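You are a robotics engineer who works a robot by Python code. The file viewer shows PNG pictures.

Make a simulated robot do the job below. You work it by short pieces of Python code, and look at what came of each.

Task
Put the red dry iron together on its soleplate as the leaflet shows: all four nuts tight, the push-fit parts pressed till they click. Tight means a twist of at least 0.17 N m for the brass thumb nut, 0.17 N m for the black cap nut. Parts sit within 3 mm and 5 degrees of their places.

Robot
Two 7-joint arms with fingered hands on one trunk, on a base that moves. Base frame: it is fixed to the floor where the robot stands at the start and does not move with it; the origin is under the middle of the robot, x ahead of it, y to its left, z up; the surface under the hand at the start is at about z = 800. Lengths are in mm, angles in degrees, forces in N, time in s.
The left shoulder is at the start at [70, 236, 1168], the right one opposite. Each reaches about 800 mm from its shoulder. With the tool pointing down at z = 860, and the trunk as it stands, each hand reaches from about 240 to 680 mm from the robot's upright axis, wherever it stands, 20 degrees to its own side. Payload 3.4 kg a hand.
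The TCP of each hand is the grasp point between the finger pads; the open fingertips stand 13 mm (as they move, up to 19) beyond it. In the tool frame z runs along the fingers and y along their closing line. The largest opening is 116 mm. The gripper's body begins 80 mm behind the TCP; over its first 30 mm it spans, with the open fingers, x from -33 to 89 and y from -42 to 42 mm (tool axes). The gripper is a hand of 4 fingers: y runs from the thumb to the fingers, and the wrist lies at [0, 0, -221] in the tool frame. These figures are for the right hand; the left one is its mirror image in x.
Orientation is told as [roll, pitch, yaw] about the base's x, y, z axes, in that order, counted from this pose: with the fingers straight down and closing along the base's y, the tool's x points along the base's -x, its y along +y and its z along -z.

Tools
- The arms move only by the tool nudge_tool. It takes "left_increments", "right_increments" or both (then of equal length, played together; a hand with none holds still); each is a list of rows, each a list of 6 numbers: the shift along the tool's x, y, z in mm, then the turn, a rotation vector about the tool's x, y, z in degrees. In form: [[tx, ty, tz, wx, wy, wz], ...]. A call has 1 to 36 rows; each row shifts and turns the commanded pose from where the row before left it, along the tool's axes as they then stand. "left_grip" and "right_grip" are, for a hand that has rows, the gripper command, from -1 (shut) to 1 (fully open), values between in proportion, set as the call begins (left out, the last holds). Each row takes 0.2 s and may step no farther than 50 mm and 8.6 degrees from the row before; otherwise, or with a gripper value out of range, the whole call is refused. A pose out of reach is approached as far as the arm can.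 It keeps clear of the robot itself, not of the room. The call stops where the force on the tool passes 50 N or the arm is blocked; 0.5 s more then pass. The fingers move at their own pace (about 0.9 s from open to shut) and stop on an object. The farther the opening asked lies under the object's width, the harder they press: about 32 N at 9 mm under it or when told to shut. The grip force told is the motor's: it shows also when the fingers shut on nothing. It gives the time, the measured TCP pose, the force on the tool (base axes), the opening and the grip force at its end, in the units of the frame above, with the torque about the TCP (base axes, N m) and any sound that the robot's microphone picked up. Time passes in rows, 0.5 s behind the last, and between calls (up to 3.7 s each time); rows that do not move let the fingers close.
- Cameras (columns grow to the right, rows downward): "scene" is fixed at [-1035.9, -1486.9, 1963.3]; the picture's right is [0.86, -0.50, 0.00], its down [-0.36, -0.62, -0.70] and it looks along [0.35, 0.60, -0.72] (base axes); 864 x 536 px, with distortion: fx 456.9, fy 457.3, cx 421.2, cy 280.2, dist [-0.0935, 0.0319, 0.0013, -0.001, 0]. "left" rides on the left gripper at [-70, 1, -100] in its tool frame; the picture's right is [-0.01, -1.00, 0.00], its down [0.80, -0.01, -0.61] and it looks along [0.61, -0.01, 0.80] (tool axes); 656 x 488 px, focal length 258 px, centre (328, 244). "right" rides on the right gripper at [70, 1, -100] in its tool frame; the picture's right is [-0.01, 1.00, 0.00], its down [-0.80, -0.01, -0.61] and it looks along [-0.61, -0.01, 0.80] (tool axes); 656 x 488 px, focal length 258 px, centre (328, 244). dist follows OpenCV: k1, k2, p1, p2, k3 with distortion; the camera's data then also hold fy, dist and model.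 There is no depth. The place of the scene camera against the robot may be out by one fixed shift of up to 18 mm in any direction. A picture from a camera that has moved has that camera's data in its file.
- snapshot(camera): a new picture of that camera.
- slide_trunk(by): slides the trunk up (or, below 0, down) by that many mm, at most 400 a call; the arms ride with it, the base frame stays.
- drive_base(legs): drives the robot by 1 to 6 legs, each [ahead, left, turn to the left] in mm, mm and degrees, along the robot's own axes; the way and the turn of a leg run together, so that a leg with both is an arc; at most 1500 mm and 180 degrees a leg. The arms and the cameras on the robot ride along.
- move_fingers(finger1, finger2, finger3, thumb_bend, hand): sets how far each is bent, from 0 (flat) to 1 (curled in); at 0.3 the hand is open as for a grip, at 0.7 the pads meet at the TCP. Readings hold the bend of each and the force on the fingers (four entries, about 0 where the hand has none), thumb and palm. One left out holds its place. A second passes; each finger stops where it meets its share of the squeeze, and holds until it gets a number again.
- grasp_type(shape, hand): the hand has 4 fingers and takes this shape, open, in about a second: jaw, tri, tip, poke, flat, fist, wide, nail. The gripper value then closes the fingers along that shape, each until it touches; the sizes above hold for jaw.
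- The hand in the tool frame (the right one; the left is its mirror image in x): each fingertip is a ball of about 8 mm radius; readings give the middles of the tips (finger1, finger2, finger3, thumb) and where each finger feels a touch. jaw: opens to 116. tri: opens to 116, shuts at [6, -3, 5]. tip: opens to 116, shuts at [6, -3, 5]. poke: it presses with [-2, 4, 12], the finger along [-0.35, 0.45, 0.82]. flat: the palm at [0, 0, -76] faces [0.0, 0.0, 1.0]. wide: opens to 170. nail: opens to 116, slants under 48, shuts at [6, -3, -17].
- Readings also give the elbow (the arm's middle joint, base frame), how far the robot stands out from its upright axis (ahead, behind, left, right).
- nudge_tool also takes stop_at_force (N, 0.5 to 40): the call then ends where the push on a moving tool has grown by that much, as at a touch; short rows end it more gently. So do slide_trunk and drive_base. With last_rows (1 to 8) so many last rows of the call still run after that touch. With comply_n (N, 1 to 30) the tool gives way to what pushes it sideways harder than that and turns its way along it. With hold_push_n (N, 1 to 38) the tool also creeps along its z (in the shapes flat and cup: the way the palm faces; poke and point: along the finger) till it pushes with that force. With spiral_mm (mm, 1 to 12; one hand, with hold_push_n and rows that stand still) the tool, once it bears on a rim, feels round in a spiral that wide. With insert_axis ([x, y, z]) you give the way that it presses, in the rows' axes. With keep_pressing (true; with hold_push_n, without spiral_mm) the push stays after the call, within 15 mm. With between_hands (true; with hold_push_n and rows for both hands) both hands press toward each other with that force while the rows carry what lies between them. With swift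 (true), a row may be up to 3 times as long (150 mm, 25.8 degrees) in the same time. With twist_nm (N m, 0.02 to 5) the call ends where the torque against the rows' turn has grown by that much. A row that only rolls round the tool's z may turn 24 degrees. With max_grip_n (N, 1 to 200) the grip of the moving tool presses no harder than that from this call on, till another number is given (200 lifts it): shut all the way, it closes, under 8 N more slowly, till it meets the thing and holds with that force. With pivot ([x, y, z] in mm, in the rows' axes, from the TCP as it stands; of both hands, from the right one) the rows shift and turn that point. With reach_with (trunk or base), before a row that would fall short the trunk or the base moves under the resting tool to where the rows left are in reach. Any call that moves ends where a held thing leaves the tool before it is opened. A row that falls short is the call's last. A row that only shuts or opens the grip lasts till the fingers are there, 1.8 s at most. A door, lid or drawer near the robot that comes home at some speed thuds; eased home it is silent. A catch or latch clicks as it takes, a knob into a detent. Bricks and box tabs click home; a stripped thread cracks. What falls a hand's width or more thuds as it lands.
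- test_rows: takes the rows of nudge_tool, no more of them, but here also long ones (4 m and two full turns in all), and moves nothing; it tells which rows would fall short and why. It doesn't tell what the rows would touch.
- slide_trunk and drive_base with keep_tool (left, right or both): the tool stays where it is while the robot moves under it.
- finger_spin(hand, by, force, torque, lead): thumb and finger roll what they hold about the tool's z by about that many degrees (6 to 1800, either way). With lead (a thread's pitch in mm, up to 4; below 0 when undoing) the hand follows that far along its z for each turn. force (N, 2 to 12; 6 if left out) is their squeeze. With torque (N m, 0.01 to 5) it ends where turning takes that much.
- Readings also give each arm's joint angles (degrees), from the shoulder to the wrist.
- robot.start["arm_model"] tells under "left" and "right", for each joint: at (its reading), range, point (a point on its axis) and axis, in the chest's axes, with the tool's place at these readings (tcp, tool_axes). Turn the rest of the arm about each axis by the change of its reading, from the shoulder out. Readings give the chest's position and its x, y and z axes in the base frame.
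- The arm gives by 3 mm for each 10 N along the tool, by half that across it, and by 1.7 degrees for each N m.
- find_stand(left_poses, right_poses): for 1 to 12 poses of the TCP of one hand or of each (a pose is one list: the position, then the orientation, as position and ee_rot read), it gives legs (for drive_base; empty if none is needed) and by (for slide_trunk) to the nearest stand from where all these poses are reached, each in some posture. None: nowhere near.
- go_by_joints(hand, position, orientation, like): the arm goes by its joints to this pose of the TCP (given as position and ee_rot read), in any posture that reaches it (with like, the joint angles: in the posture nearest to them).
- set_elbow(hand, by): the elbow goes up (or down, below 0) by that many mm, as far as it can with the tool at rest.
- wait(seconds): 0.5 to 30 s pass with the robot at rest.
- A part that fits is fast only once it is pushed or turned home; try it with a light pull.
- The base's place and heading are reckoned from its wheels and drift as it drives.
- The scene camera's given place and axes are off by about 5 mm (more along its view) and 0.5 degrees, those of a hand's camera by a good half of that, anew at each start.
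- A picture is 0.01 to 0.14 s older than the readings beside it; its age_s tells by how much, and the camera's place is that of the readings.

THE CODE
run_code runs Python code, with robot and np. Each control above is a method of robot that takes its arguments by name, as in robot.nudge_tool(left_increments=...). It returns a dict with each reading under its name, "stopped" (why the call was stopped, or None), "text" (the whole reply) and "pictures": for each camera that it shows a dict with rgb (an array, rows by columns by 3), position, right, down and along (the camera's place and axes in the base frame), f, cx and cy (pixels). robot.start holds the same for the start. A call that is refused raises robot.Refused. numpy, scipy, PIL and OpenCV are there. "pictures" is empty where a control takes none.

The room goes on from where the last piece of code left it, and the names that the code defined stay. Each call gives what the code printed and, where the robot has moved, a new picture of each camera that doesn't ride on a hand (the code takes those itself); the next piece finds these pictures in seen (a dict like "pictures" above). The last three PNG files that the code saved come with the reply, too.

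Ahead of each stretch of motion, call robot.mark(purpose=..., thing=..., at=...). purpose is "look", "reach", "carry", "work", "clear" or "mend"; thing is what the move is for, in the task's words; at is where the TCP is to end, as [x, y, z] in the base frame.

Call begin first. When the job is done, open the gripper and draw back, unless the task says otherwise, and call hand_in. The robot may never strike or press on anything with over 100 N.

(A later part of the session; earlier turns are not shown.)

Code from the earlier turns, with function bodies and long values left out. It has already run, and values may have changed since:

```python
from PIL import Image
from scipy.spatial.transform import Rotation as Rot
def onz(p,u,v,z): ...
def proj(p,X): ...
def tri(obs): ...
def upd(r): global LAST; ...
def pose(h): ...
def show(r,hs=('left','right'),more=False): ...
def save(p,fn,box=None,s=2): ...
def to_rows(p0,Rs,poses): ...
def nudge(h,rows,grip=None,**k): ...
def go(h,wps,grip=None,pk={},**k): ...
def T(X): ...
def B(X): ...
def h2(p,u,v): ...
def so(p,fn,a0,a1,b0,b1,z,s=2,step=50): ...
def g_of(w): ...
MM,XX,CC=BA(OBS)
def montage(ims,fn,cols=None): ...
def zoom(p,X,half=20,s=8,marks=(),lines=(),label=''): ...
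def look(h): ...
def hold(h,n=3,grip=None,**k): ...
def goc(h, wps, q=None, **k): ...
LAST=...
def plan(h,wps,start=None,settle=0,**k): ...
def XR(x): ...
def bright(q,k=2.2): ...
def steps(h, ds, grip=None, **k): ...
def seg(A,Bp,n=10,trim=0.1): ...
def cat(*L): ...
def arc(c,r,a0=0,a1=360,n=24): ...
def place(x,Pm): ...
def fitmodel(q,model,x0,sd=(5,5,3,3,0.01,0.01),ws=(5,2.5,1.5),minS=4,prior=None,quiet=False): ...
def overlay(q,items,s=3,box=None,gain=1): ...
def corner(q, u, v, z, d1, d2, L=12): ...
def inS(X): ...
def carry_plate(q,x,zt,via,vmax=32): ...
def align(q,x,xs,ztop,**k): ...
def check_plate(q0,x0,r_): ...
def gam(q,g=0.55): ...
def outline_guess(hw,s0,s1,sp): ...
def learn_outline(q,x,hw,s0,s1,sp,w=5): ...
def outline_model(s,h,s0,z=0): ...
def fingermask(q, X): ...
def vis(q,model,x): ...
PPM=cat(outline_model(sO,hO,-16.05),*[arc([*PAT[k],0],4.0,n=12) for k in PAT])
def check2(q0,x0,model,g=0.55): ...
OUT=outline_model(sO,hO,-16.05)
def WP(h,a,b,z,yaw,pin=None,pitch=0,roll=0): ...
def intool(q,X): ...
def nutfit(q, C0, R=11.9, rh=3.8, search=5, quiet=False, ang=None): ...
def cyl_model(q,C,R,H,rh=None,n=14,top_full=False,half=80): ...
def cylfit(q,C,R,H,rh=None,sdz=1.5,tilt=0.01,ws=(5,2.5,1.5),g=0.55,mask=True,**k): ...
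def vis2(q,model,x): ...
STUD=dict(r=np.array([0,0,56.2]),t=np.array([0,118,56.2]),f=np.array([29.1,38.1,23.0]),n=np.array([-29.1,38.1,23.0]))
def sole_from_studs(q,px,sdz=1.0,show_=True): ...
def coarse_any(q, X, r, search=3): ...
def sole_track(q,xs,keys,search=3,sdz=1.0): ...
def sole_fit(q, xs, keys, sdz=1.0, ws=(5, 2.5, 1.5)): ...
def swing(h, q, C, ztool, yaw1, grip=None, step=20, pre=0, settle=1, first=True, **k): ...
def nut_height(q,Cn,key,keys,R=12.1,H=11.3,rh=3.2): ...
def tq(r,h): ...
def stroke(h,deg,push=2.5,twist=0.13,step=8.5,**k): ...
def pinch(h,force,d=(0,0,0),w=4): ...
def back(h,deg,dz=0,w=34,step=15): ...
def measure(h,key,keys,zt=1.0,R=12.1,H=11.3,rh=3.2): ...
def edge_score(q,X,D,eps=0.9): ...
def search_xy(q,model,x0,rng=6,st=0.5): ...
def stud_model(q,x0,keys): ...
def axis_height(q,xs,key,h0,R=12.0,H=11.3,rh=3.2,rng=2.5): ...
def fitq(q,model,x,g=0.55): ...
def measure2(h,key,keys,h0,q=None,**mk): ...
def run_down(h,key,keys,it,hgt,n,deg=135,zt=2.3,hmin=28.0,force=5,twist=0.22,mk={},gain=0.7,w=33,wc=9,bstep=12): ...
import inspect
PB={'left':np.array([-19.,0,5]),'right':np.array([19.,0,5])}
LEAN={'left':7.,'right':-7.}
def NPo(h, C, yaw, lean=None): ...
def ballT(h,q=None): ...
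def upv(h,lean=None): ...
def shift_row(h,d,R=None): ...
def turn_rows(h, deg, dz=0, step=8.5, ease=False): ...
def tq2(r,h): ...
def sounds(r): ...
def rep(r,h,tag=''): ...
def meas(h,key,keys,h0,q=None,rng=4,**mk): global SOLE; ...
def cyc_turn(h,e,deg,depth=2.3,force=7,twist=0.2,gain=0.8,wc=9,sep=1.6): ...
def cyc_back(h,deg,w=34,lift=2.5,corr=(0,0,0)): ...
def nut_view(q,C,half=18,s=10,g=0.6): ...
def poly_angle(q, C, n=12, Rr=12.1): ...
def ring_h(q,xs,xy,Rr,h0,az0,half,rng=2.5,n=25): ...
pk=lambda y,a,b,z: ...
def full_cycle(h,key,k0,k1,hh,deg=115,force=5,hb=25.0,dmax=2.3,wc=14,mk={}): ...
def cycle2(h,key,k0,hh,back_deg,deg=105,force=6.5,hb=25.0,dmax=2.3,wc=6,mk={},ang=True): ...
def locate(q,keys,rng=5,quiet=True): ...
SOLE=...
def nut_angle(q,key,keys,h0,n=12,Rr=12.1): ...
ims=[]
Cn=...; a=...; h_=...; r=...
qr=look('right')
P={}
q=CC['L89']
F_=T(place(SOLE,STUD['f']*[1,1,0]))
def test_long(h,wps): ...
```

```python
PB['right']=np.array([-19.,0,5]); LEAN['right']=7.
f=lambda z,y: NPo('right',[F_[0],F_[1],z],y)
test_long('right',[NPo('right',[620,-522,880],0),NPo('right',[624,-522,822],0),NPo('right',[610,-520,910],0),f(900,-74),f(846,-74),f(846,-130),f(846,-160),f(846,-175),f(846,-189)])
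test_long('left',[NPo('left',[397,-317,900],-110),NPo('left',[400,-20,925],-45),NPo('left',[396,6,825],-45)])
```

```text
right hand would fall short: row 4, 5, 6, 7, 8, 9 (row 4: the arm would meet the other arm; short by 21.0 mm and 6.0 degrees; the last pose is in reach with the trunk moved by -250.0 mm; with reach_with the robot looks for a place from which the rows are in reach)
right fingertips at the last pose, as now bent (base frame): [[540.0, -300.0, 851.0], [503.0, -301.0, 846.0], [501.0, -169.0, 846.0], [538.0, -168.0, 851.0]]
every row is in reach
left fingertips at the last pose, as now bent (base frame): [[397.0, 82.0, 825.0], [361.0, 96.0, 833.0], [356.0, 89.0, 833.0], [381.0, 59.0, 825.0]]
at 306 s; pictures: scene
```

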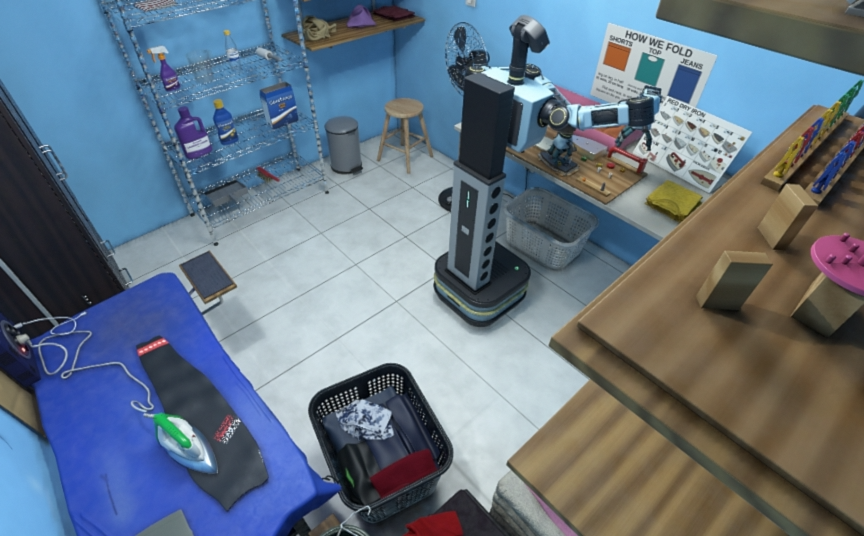

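```python
def go2(wl,wr,gl=None,gr=None,prel=0,prer=0,settle=2,pl={},pr={},**k):
    a=plan('left',wl,**pl); b=plan('right',wr,**pr); n=max(len(a)+prel,len(b)+prer)
    a=[[0.]*6]*prel+plan('left',wl,**dict(pl,nmin=n-prel)); b=[[0.]*6]*prer+plan('right',wr,**dict(pr,nmin=n-prer))
    z=[[0.]*6]*settle; kw=dict(left_increments=a+z,right_increments=b+z)
    if gl is not None: kw['left_grip']=gl
    if gr is not None: kw['right_grip']=gr
    kw.update(k); print('rows',n); return upd(robot.nudge_tool(**kw))
b0=ballT('left')
wl=[NPo('left',[b0[0],b0[1],b0[2]+25],-110),NPo('left',[b0[0]-2,b0[1]+5,905],-108),NPo('left',[398,-150,925],-80),NPo('left',[396,0,900],-45)]
wr=[NPo('right',[612,-524,930],5),NPo('right',[621,-522,862],0)]
robot.mark(purpose='reach',thing='second brass thumb nut',at=wr[-1][0].round(1).tolist())
r=go2(wl,wr,g_of(38),g_of(38),prel=2,pl=dict(vmax=38,blend=18)); show(r)
qr=look('right'); q=look('left'); save(gam(qr,0.7),'a.png',s=2); save(gam(q,0.7),'b.png',s=2)
test_long('right',[NPo('right',[624,-522,822],0),NPo('right',[610,-520,910],0),f(900,-74),f(846,-74),f(846,-130),f(846,-160),f(846,-175),f(846,-189)]);
```

```text
rows 15
t 310.6 stopped: None
  left pos [379.1, 67.4, 906.6] rot [-0.2, 7.0, -37.4] F [0.0, 0.8, 0.5] T [0.02, 0.03, -0.01] w 37.6 gf 0.1
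  right pos [682.8, -410.0, 870.2] rot [-0.1, 7.0, 9.8] F [0.4, -0.9, -0.5] T [-0.02, 0.04, -0.01] w 37.7 gf 0.1
  | left hand out of reach, approached as far as the arm can: row 15 (row 15: joint 4 at its end (1 is at the shoulder); short by 9.0 mm and 2.0 degrees)
  | left joints allow a turn about the tool's z of: [110.0, -220.0]
  | right joints allow a turn about the tool's z of: [250.0, -100.0]
R112 tool(T) [ 603.13 -522.31  869.83] [-0.14  7.08  0.08] read [ 603.1 -520.2  870.2]
L113 tool(T) [385.72   1.83 907.35] [ -0.2    6.91 -47.2 ] read [385.    1.9 906.6]
right hand would fall short: row 8 (row 8: joint 1, 7 at its end (1 is at the shoulder); short by 4.0 mm and 16.0 degrees; another posture of the arm reaches the last pose; with reach_with the robot looks for a place from which the rows are in reach)
right fingertips at the last pose, as now bent (base frame): [[540.0, -263.0, 850.0], [502.0, -264.0, 846.0], [501.0, -210.0, 846.0], [539.0, -209.0, 850.0]]
at 311 s; pictures: scene, a.png, b.png
```

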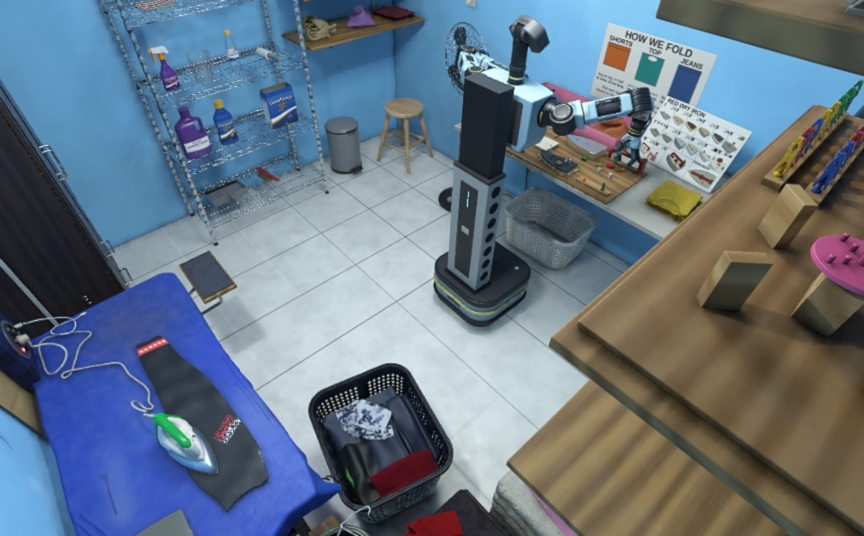

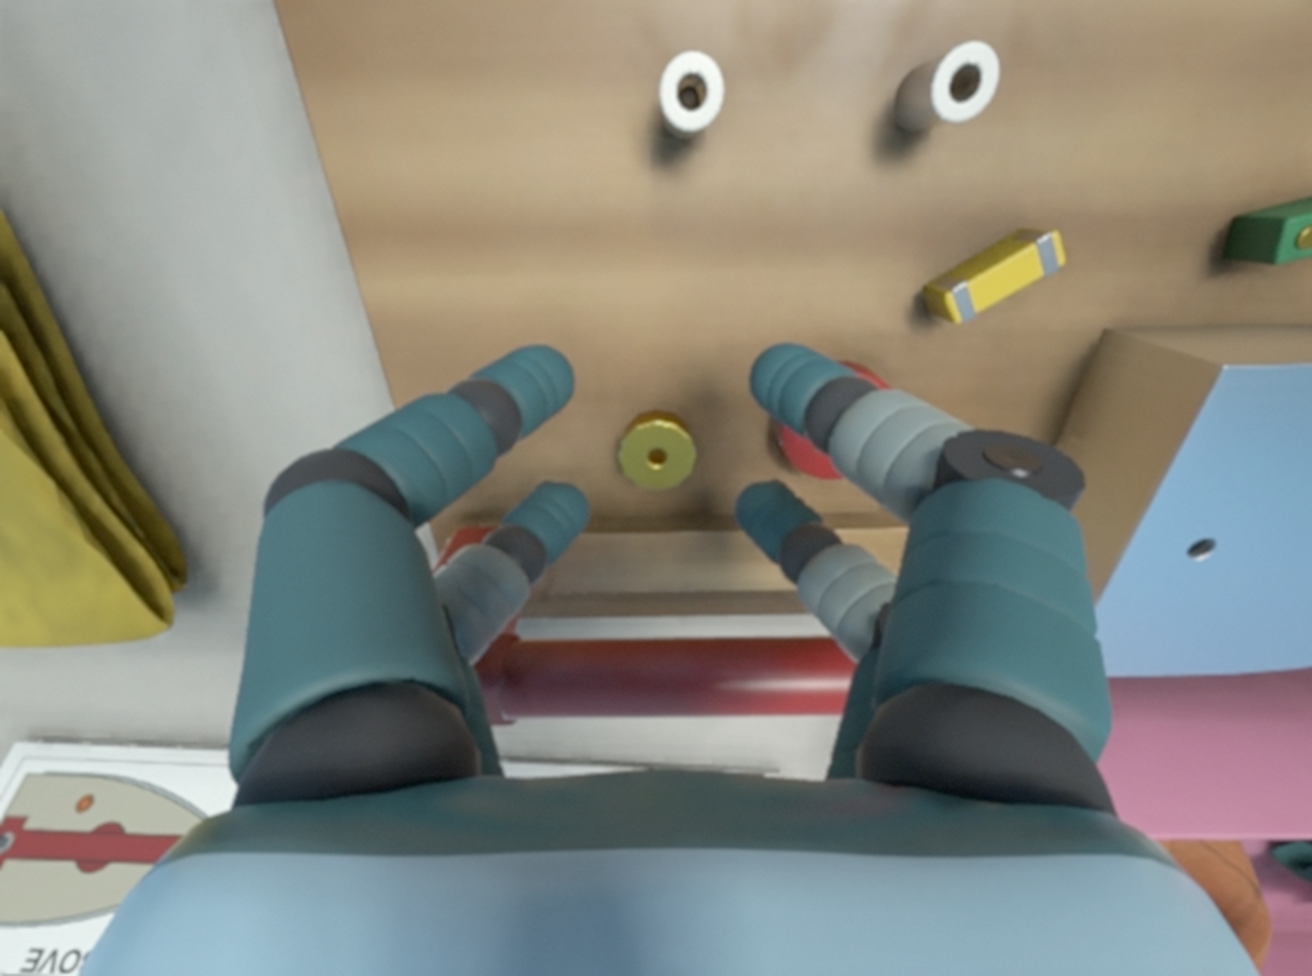

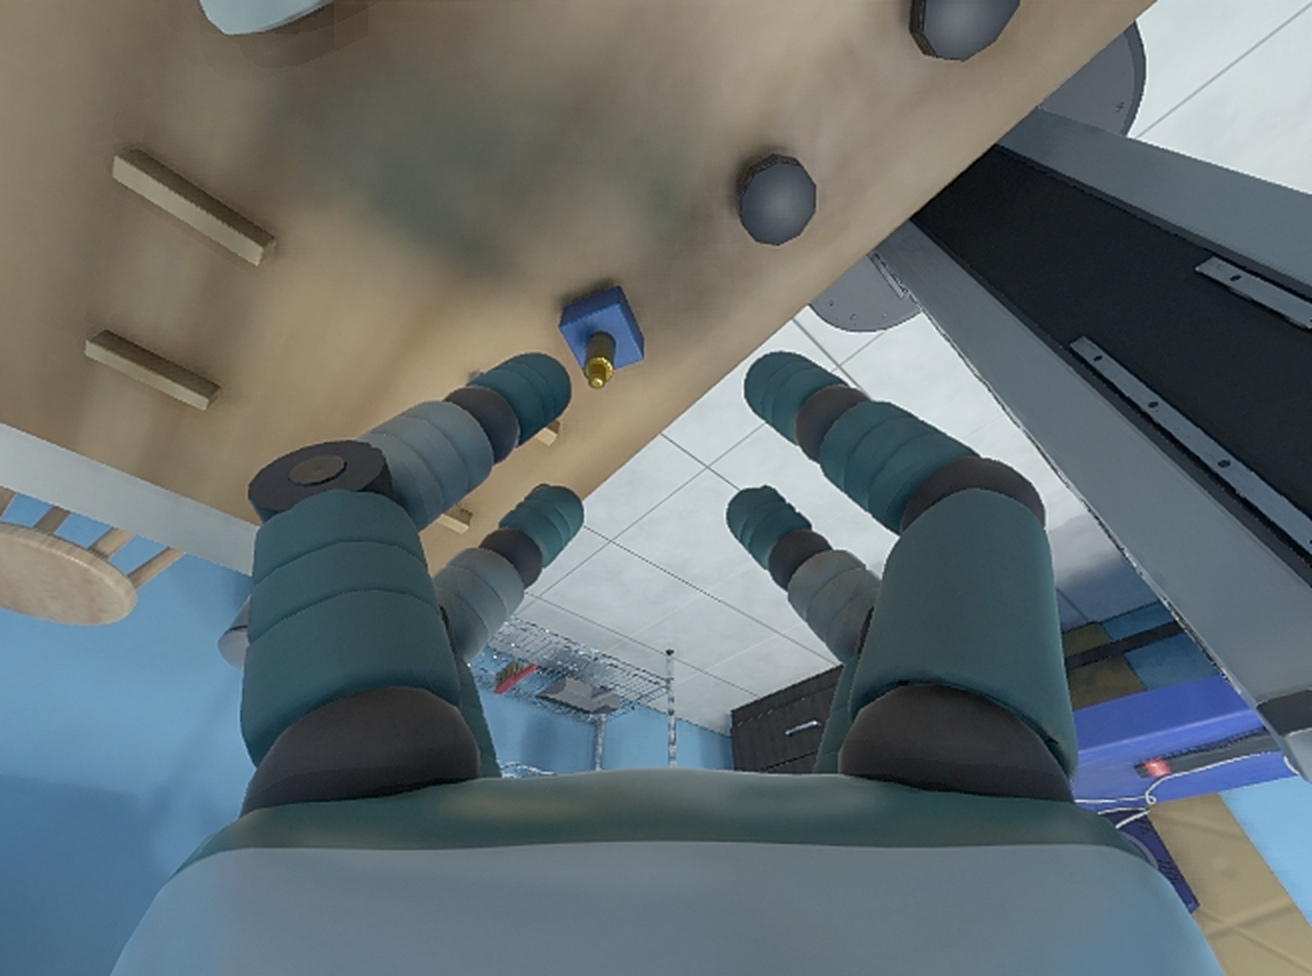

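```python
X,res=tri([h2(CC['R112'],657,456),h2(CC['R111'],631,398)]); print(T(X),res)
C0=onz(qr,*h2(qr,657,456)[1:],824.5)
Cn,pts=cylfit(qr,C0,11.9,11.7,3.2,sdz=1.5,top_full=True); print(T(Cn))
im1=zoom(gam(qr),Cn,half=30,s=8,marks=list(pts))
c=T(Cn)
robot.mark(purpose='reach',thing='second brass thumb nut',at=NPo('right',[c[0],c[1],822],0)[0].round(1).tolist())
r=goc('right',[NPo('right',[c[0],c[1]-0.5,845],0),NPo('right',[c[0],c[1]-0.5,825],0)],qr,pk=dict(vmax=14,blend=8,settle=2),grip=g_of(35),stop_at_force=6); rep(r,'right')
qr=look('right'); Cn2,pts=cylfit(qr,Cn,11.9,11.7,3.2,sdz=1.0,top_full=True); print(T(Cn2),ballT('right',qr))
montage([im1,zoom(gam(qr),Cn2,half=30,s=8,marks=list(pts))],'a.png'); save(gam(qr,0.7),'b.png',s=2)
```

```text
[ 622.20690351 -523.12865111  827.77939985] [array([-0. , -0.1]), array([-0.,  0.])]
fit [ 622.96 -523.15  827.12   -0.     -0.     -0.  ] n 54/54 med 0.34 px, out 10
   in tool [-24.94  -0.77  39.94]
[ 622.95813263 -523.15342557  827.11836739]
 yaw 0 stop None | F [ 0.2  0.1 -0.8] tq -0.021 w 34.9 ff [0.1, 0.0, 0.1, 0.1, 0.0, 0.0] touch None []
R114 tool(T) [ 604.02 -524.12  832.27] [0.28 6.82 0.04] read [ 604.3 -524.1  832. ]
fit [ 621.51 -522.61  828.34   -0.     -0.     -0.  ] n 54/54 med 0.31 px, out 14
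   in tool [-17.83   1.49   1.83]
[ 621.5060652  -522.60579478  828.34058303] [ 622.29370283 -524.07810052  825.04384798]
at 313 s; pictures: scene, a.png, b.png
```

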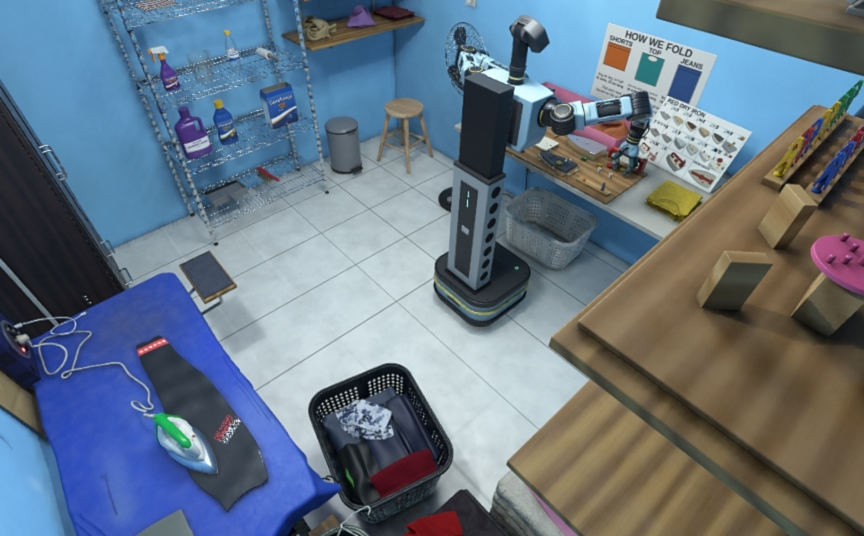

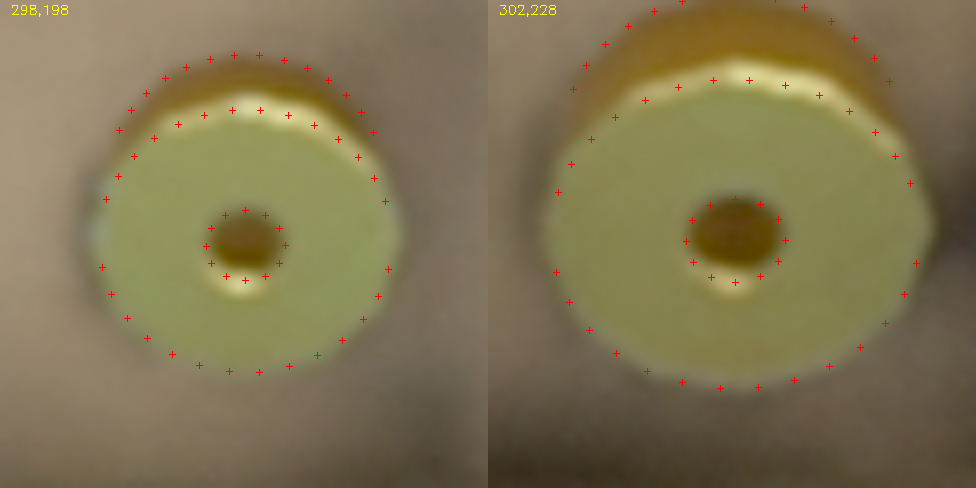

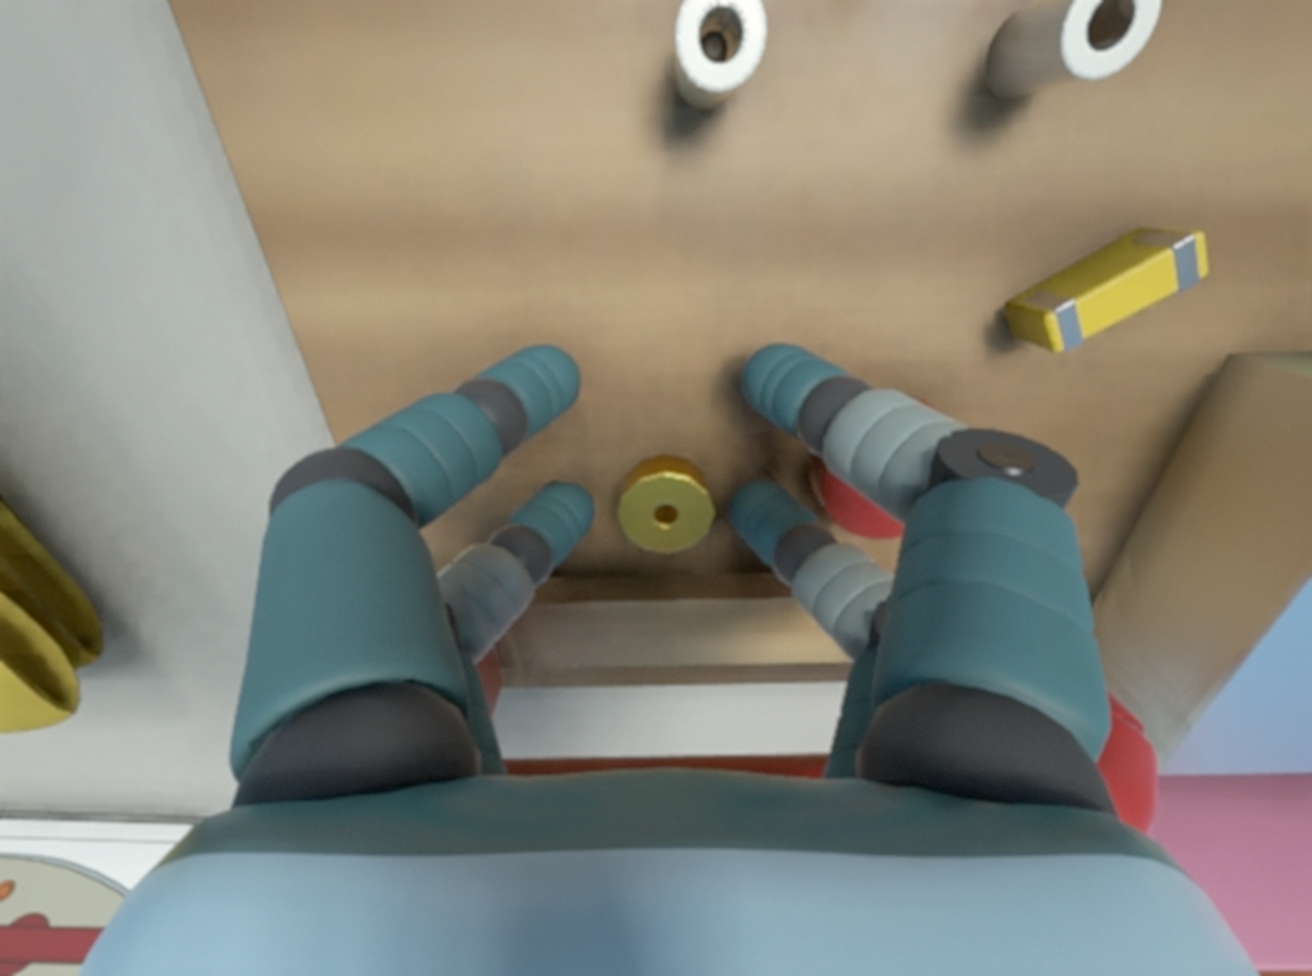

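```python
X,res=tri([h2(CC['R112'],657,456),h2(CC['R111'],631,398),h2(CC['R114'],666,513)]); print(T(X),res)
c=T(onz(qr,*h2(qr,666,513)[1:],826.3)); print(c)
d=np.array([c[0],c[1],822.8])-ballT('right',qr); print(d)
r=nudge('right',[shift_row('right',d*[0.8,0.8,0.9])],stop_at_force=5); rep(r,'right')
r=hold('right',3,g_of(10),max_grip_n=7); rep(r,'right','pinch'); print(r['right_fingertips'])
qr=look('right'); save(gam(qr,0.7),'a.png',box=(230,150,430,330),s=5)
```

```text
[ 623.05776194 -522.67359143  825.43275665] [array([ 0.7, -0.5]), array([-0.1, -0.2]), array([-0.5,  0.8])]
[ 621.96766702 -522.41572303  826.3       ]
[-0.32603581  1.66237748 -2.24384798]
 yaw 0 stop None | F [-0.  -0.2 -0.2] tq 0.064 w 34.9 ff [0.0, 0.1, 0.0, 0.1, 0.1, 0.1] touch None []
pinch yaw 0 stop None | F [ 0.7 -0.5 -0.4] tq -0.010 w 19.0 ff [0.0, 5.8, 5.5, 0.1, 0.0, 0.1] touch [None, [-20.0, 13.0, 3.8], [-20.0, -13.1, 3.6], None] []
[[18.7, 7.4, 0.9], [-19.5, 17.9, 4.4], [-19.3, -18.4, 3.8], [19.6, -10.6, 1.7]]
R115 tool(T) [ 603.73 -523.67  829.19] [0.34 6.8  0.07] read [ 604.2 -522.9  829.3]
at 319 s; pictures: scene, a.png
```

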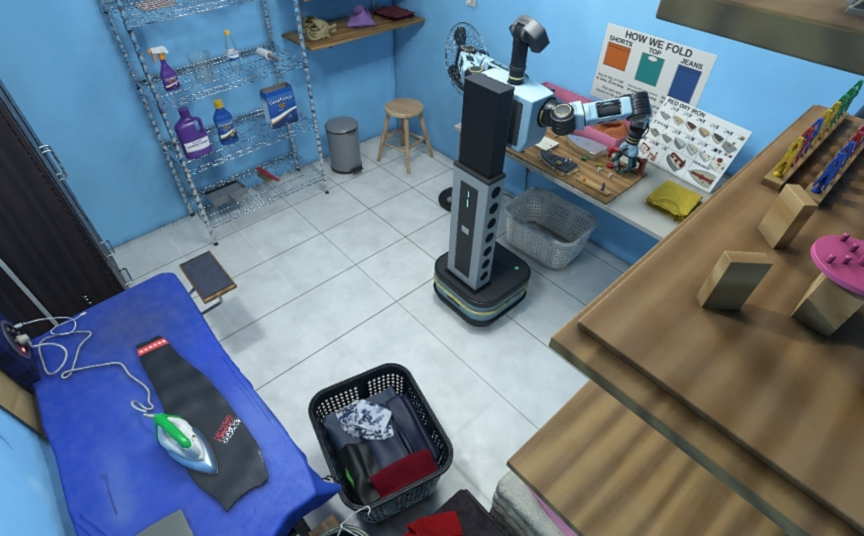

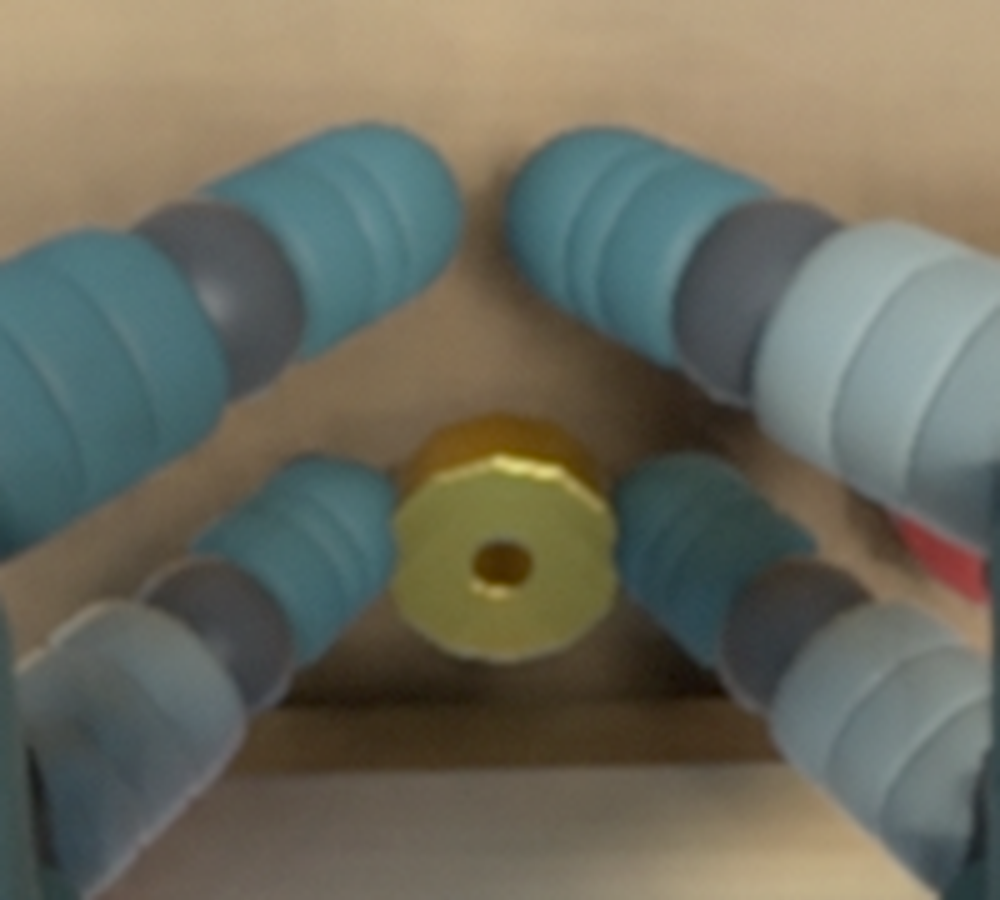

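```python
Cn,pts=cylfit(qr,onz(qr,330.3,263.5,825.6),11.9,11.7,3.2,sdz=0.5,top_full=True); NUTt=intool(qr,Cn); print(NUTt)
robot.mark(purpose='carry',thing='second brass thumb nut',at=f(852,-74)[0].round(1).tolist())
b0=ballT('right')
wps=[NPo('right',[b0[0]-1,b0[1],850],0),NPo('right',[600,-510,895],-8),NPo('right',[F_[0]+15,F_[1]-10,903],-70),f(885,-74),f(868,-74)]
r=go('right',wps,pk=dict(vmax=30,blend=14,settle=2)); rep(r,'right')
qr=look('right'); save(gam(qr,0.6),'a.png',s=2)
```

```text
fit [ 623.59 -523.47  826.99    0.      0.     -0.  ] n 51/51 med 0.35 px, out 13
   in tool [-19.98   0.18  -0.16]
[-19.98324244   0.18044034  -0.16087084]
 yaw -74 stop None | F [ 0.5 -0.4 -0.5] tq -0.007 w 19.0 ff [0.0, 5.3, 5.3, 0.1, 0.0, 0.1] touch [None, [-21.6, 13.0, 3.6], [-19.9, -12.6, 4.1], None] []
R116 tool(T) [ 448.13 -297.71  876.82] [  0.03   7.02 -74.12] read [ 450.  -295.9  875.8]
at 322 s; pictures: scene, a.png
```

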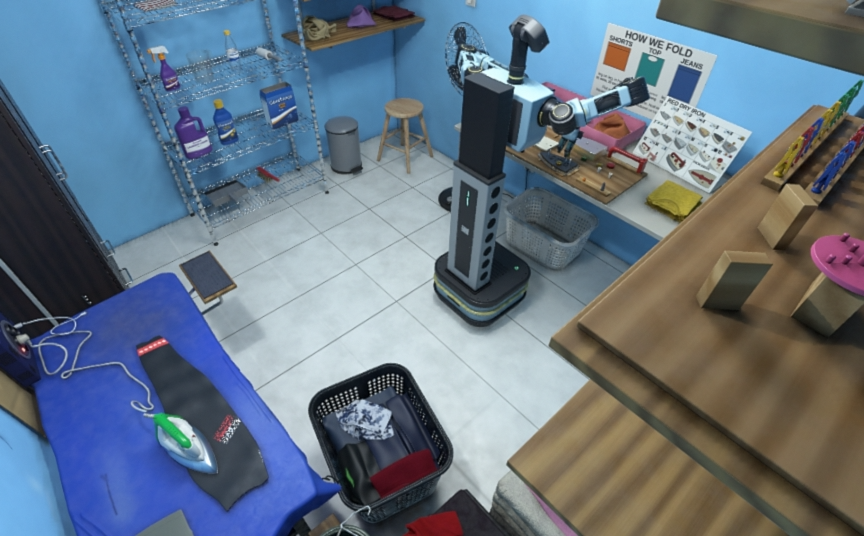

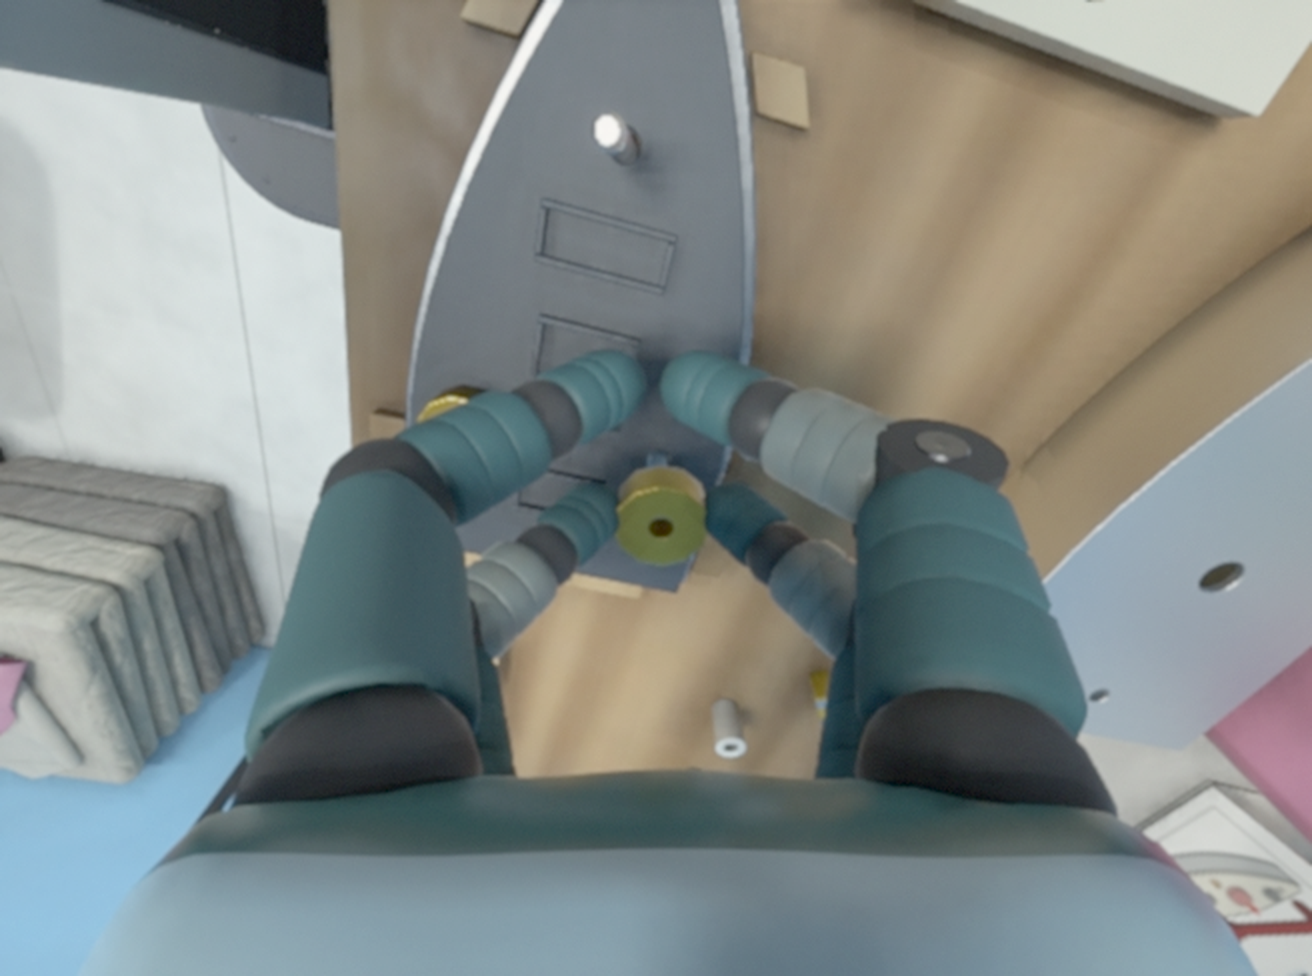

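```python
print(type(PPM),[np.shape(x) for x in PPM] if isinstance(PPM,(tuple,list)) else PPM.keys()); print(type(OUT), OUT.keys() if isinstance(OUT,dict) else np.shape(OUT))
print(np.round(PPM[0][::8],1))
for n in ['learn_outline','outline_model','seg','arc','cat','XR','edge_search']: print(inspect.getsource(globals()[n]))
```

```text
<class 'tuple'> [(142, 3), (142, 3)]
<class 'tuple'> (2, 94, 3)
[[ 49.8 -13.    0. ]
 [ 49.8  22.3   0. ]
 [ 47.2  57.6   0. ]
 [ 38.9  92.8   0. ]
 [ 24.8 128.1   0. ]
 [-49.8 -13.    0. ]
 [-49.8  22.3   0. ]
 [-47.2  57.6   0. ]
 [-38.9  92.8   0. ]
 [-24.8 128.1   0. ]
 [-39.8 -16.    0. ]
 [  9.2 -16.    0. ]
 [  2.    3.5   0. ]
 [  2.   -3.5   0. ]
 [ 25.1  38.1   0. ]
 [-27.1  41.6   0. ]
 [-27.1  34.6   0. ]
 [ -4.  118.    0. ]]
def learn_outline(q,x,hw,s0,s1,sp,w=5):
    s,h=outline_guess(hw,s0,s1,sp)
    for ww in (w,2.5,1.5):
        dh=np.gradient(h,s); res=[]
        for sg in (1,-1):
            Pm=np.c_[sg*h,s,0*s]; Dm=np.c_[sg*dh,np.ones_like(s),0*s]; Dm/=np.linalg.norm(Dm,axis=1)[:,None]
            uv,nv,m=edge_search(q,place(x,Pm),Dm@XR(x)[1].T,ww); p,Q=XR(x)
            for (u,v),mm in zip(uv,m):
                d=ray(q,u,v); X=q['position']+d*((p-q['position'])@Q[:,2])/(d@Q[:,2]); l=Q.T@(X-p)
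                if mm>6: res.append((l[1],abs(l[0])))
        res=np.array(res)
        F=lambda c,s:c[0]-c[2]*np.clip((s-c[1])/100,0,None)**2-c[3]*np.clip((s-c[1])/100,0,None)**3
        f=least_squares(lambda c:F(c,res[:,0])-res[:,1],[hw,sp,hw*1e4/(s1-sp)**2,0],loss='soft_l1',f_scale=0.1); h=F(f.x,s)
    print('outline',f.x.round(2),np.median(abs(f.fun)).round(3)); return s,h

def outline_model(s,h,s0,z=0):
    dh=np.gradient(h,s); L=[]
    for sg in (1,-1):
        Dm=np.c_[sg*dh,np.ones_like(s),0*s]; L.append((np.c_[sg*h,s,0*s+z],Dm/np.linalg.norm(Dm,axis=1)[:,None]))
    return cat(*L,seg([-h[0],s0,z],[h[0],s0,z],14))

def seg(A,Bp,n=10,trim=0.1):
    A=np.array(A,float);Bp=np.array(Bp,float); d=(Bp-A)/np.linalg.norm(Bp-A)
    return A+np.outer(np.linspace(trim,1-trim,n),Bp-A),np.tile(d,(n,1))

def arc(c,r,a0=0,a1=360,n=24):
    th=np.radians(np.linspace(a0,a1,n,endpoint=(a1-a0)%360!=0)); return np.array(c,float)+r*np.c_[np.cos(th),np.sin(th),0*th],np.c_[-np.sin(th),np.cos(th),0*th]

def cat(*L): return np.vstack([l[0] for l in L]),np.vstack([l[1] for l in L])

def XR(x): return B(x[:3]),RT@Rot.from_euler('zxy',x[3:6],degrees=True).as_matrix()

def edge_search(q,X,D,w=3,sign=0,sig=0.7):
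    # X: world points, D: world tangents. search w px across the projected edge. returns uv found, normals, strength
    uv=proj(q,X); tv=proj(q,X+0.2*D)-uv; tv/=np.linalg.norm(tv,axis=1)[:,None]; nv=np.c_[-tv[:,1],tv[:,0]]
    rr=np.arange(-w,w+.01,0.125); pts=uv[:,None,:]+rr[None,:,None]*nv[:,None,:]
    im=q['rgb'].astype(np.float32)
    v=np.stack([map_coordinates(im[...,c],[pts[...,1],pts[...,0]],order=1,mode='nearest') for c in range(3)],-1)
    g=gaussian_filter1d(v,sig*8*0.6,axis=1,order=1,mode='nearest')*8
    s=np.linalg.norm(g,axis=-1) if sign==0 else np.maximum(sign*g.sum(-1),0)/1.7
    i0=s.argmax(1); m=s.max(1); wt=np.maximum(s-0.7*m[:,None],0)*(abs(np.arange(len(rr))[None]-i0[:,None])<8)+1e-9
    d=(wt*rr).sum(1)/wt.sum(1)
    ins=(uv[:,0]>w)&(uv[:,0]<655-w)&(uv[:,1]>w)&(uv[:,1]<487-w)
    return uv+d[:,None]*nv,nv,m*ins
at 322 s; pictures: none, as the robot has not moved
```

```python
def rect_m(cy,a,b,z,n=6,cx=0): 
    c=[[cx-a,cy-b,z],[cx+a,cy-b,z],[cx+a,cy+b,z],[cx-a,cy+b,z]]; return cat(*[seg(c[i],c[(i+1)%4],n,0.15) for i in range(4)])
OUTM=(PPM[0][:94],PPM[1][:94]); rels=[]
for n in ['L84','L86','L88','L93','L101','L102','L103','L105','L106','L109']:
    qq=CC[n]; xs=locate(qq,'rft',rng=4); x0=xs+[0,0,14.5,0,0,0]; M=vis2(qq,PPM,x0)
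    x=fitmodel(gam(qq),M,x0,sd=(2,2,0.7,1,.01,.01),ws=(3,2,1.5),minS=2,quiet=True)
    p,Q_=XR(xs); l=Q_.T@(B(x[:3])-p); rels.append(np.r_[l,x[3]-xs[3]]); print(n,rels[-1].round(2),round(fitq(qq,M,x),2))
PREL=np.median(rels,0); print(PREL)
def plate_to_sole(M):
    Rz=Rot.from_euler('z',PREL[3],degrees=True).as_matrix(); return M[0]@Rz.T+PREL[:3],M[1]@Rz.T
POCK={'rear':(18.5,12.7,6.5),'mid':(60.3,12.75,12.75),'front':(96,15.75,5.6)}
pm=cat(*[rect_m(c,a+e,b+e,2.7) for c,a,b in POCK.values() for e in (0,2)])
qq=CC['L102']; xs=locate(qq,'rft',rng=4)
Image.fromarray(overlay(gam(qq,0.5),[place(xs,plate_to_sole(pm)[0]),place(xs,plate_to_sole(OUTM)[0])],s=4,box=(130,0,500,220))).save('a.png')
```

```text
L84 [-0.06  0.87 14.02 -0.03] 0.66
L86 [ 0.02  0.68 13.78  0.07] 0.67
L88 [ 0.22  0.73 13.76  0.06] 0.59
L93 [ 0.46  0.86 13.7   0.13] 0.64
L101 [ 0.58  0.27 14.01  0.02] 0.77
L102 [ 0.58  0.93 13.67  0.01] 0.64
L103 [ 0.61  0.05 14.02  0.04] 0.71
L105 [ 0.64  0.83 13.75  0.07] 0.66
L106 [ 0.93  0.32 13.81  0.05] 0.68
L109 [ 0.61  0.11 13.76  0.04] 0.68
[ 0.57952704  0.70644253 13.77026121  0.04479289]
at 322 s; pictures: a.png
```

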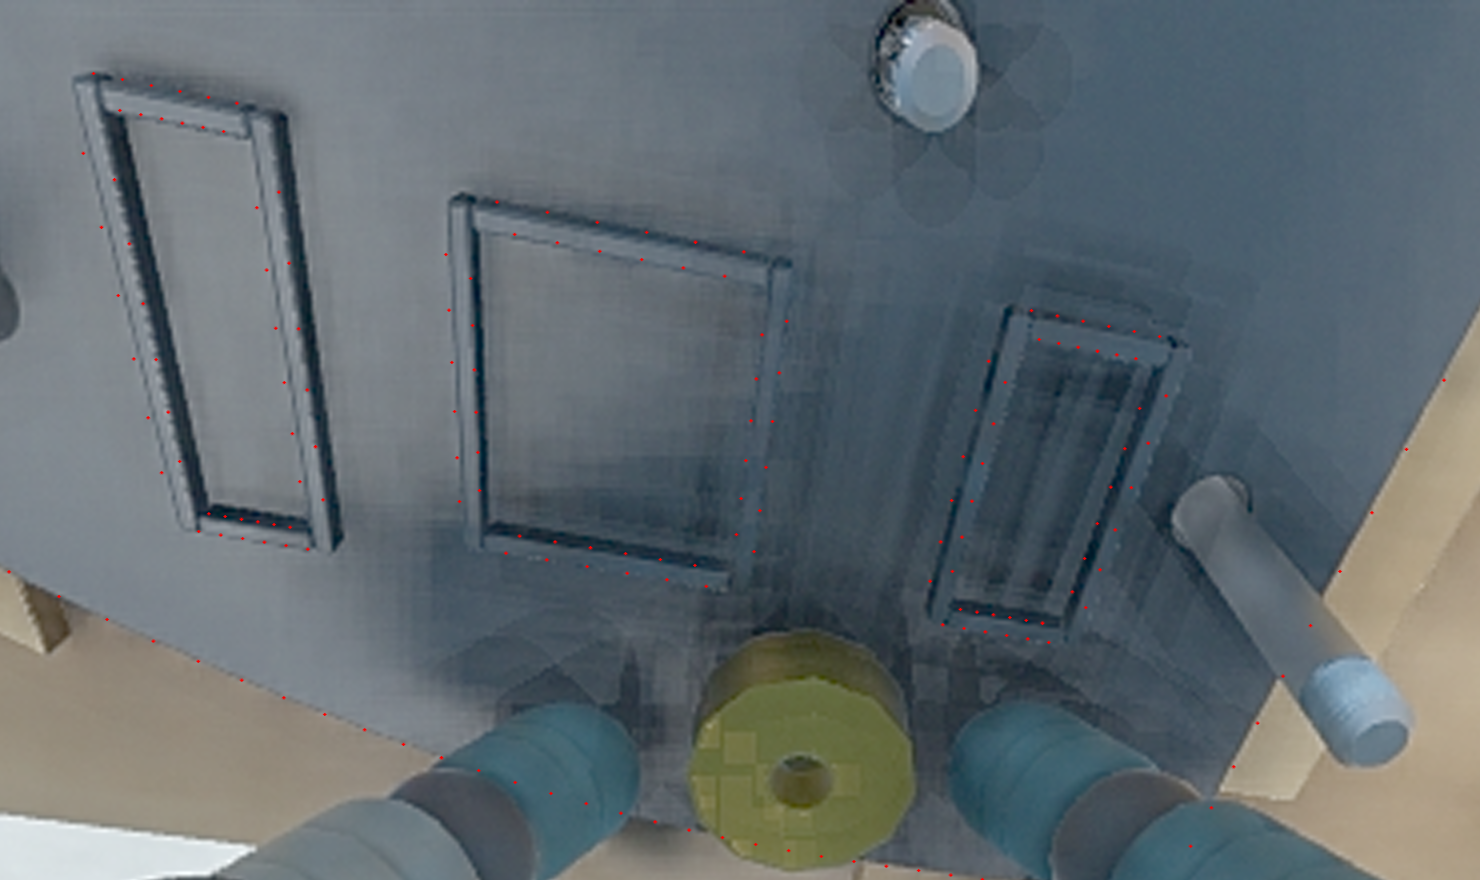

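```python
POCK={'rear':(18.2,12.7,6.5),'mid':(59.9,12.75,12.75),'front':(95.5,15.75,5.6)}
def iron_model(q,x0,keys='rtf',pockets=('front','mid','rear'),outline=True):
    L=[stud_model(q,x0,keys)] if keys else []
    if outline: L.append(plate_to_sole(OUTM))
    for k in pockets:
        c,a,b=POCK[k]; L.append(plate_to_sole(rect_m(c,a+2,b+2,2.0,4)))
    return cat(*L)
def hide(q,M,x,cyls):
    # drop model points hidden behind upright cylinders (top centre, radius, height)
    X=place(x,M[0]); ok=np.ones(len(X),bool); c=q['position']
    for C,Rr,H in cyls:
        for z in np.linspace(C[2]-H,C[2],5):
            t=(z-c[2])/(X[:,2]-c[2]); Pz=c+t[:,None]*(X-c); ok&=~((t<0.995)&(np.linalg.norm(Pz[:,:2]-C[:2],axis=1)<Rr+1.2))
    uv=proj(q,X); ok&=(uv[:,0]>4)&(uv[:,0]<651)&(uv[:,1]>4)
    return M[0][ok],M[1][ok]
def locate2(q,keys='t',pockets=(),cyls=(),rng=4,x0=None,outline=True):
    x0=SOLE if x0 is None else x0
    cy=list(cyls)+[(place(x0,STUD['n']*[1,1,0]+[0,0,27.85]),12.5,12)]
    M=hide(q,vis2(q,iron_model(q,x0,keys,pockets,outline),x0),x0,cy); G=gam(q); best=None
    for dz in (-1.2,0,1.2):
        x=search_xy(G,M,x0+[0,0,dz,0,0,0],rng,0.4)
        x=fitmodel(G,M,x,sd=(3,3,1.0,0.4,.01,.01),ws=(2.0,1.5,1.5),prior=np.r_[x[:2],x0[2:]],minS=1.5,quiet=True)
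        sc=edge_score(G,place(x,M[0]),M[1]@XR(x)[1].T,0.7).mean()
        if best is None or sc>best[0]: best=(sc,x)
    x=best[1]; return x,M,fitq(q,M,x)
Cn=qr['tool'][0]+qr['tool'][1]@NUTt
xs,M,Q=locate2(qr,'t',('front',),[(Cn,12.5,12)]); print(xs.round(2),Q)
Cn,pts=cylfit(qr,Cn,11.9,11.7,3.2,sdz=0.3,top_full=True)
S=place(xs,STUD['f']); print('stud',T(S).round(2),'nut',T(Cn).round(2))
Image.fromarray(overlay(gam(qr,0.6),[place(xs,M[0]),pts,place(xs,stud_model(qr,xs,'f')[0])],s=4,box=(180,0,420,310))).save('a.png')
```

```text
[ 424.45 -355.83  821.19    1.01    0.     -0.  ] 0.7777777777777778
fit [ 453.49 -316.5   874.65   -0.      0.     -0.  ] n 53/53 med 0.30 px, out 7
   in tool [-19.66   0.02  -0.23]
stud [ 452.88 -317.23  844.2 ] nut [ 453.49 -316.5   874.65]
at 322 s; pictures: a.png
```

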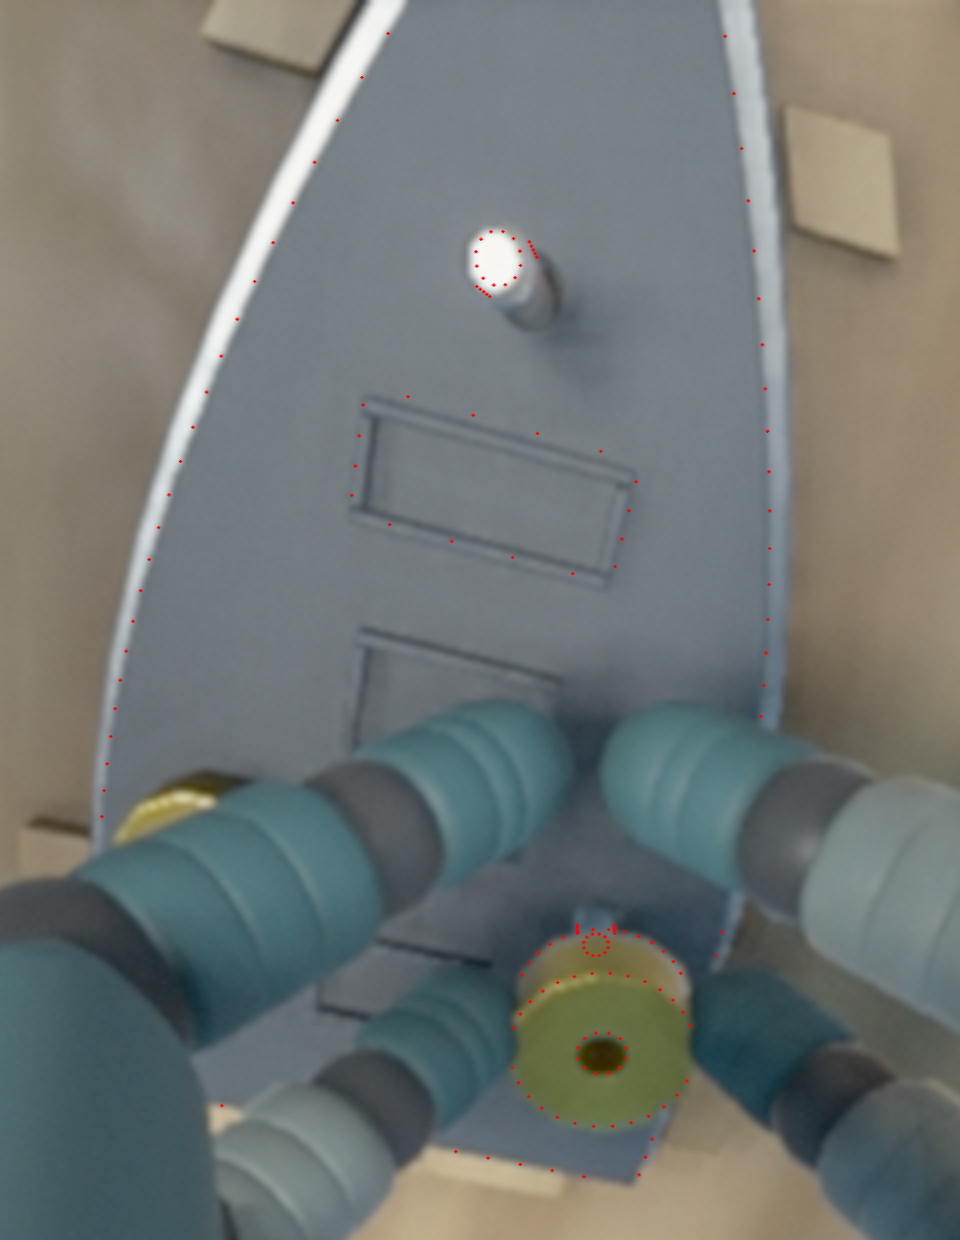

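```python
r=steps('right',[[-0.2,-0.3,-4],[-0.2,-0.3,-6],[0,0,-4],[0,0,-1],[0,0,0]],stop_at_force=3); rep(r,'right')
def nut2_check(q):
    Cn=q['tool'][0]+q['tool'][1]@NUTt
    xs,M,Q=locate2(q,'t',(),[(Cn,12.5,12)]); Cn,pts=cylfit(q,Cn,11.9,11.7,3.2,sdz=0.3,top_full=True)
    S=place(xs,STUD['f']); print(xs.round(2),Q,'stud-nut',(T(S)-T(Cn)).round(2),'nut top over sole %.2f'%(Cn[2]-xs[2])); return xs,M,Cn,pts,T(S)-T(Cn)
qr=look('right'); xs,M,Cn,pts,e=nut2_check(qr)
Image.fromarray(overlay(gam(qr,0.6),[place(xs,M[0]),pts,place(xs,stud_model(qr,xs,'f')[0])],s=4,box=(180,0,420,310))).save('a.png')
```

```text
yaw -74 stop None | F [ 0.6 -0.3  0. ] tq -0.008 w 19.0 ff [0.0, 5.3, 5.4, 0.0, 0.1, 0.1] touch [None, [-20.6, 13.0, 3.9], [-20.8, -12.1, 4.1], None] []
R117 tool(T) [ 448.63 -298.02  861.16] [ -0.01   7.04 -74.15] read [ 449.5 -296.3  860.4]
fit [ 453.87 -316.6   859.88    0.     -0.     -0.  ] n 52/53 med 0.42 px, out 2
   in tool [-19.32  -0.03  -1.09]
[ 424.53 -355.25  820.74    0.86    0.     -0.  ] 0.8266666666666667 stud-nut [ -0.82  -0.12 -16.14] nut top over sole 39.14
at 326 s; pictures: scene, a.png
```

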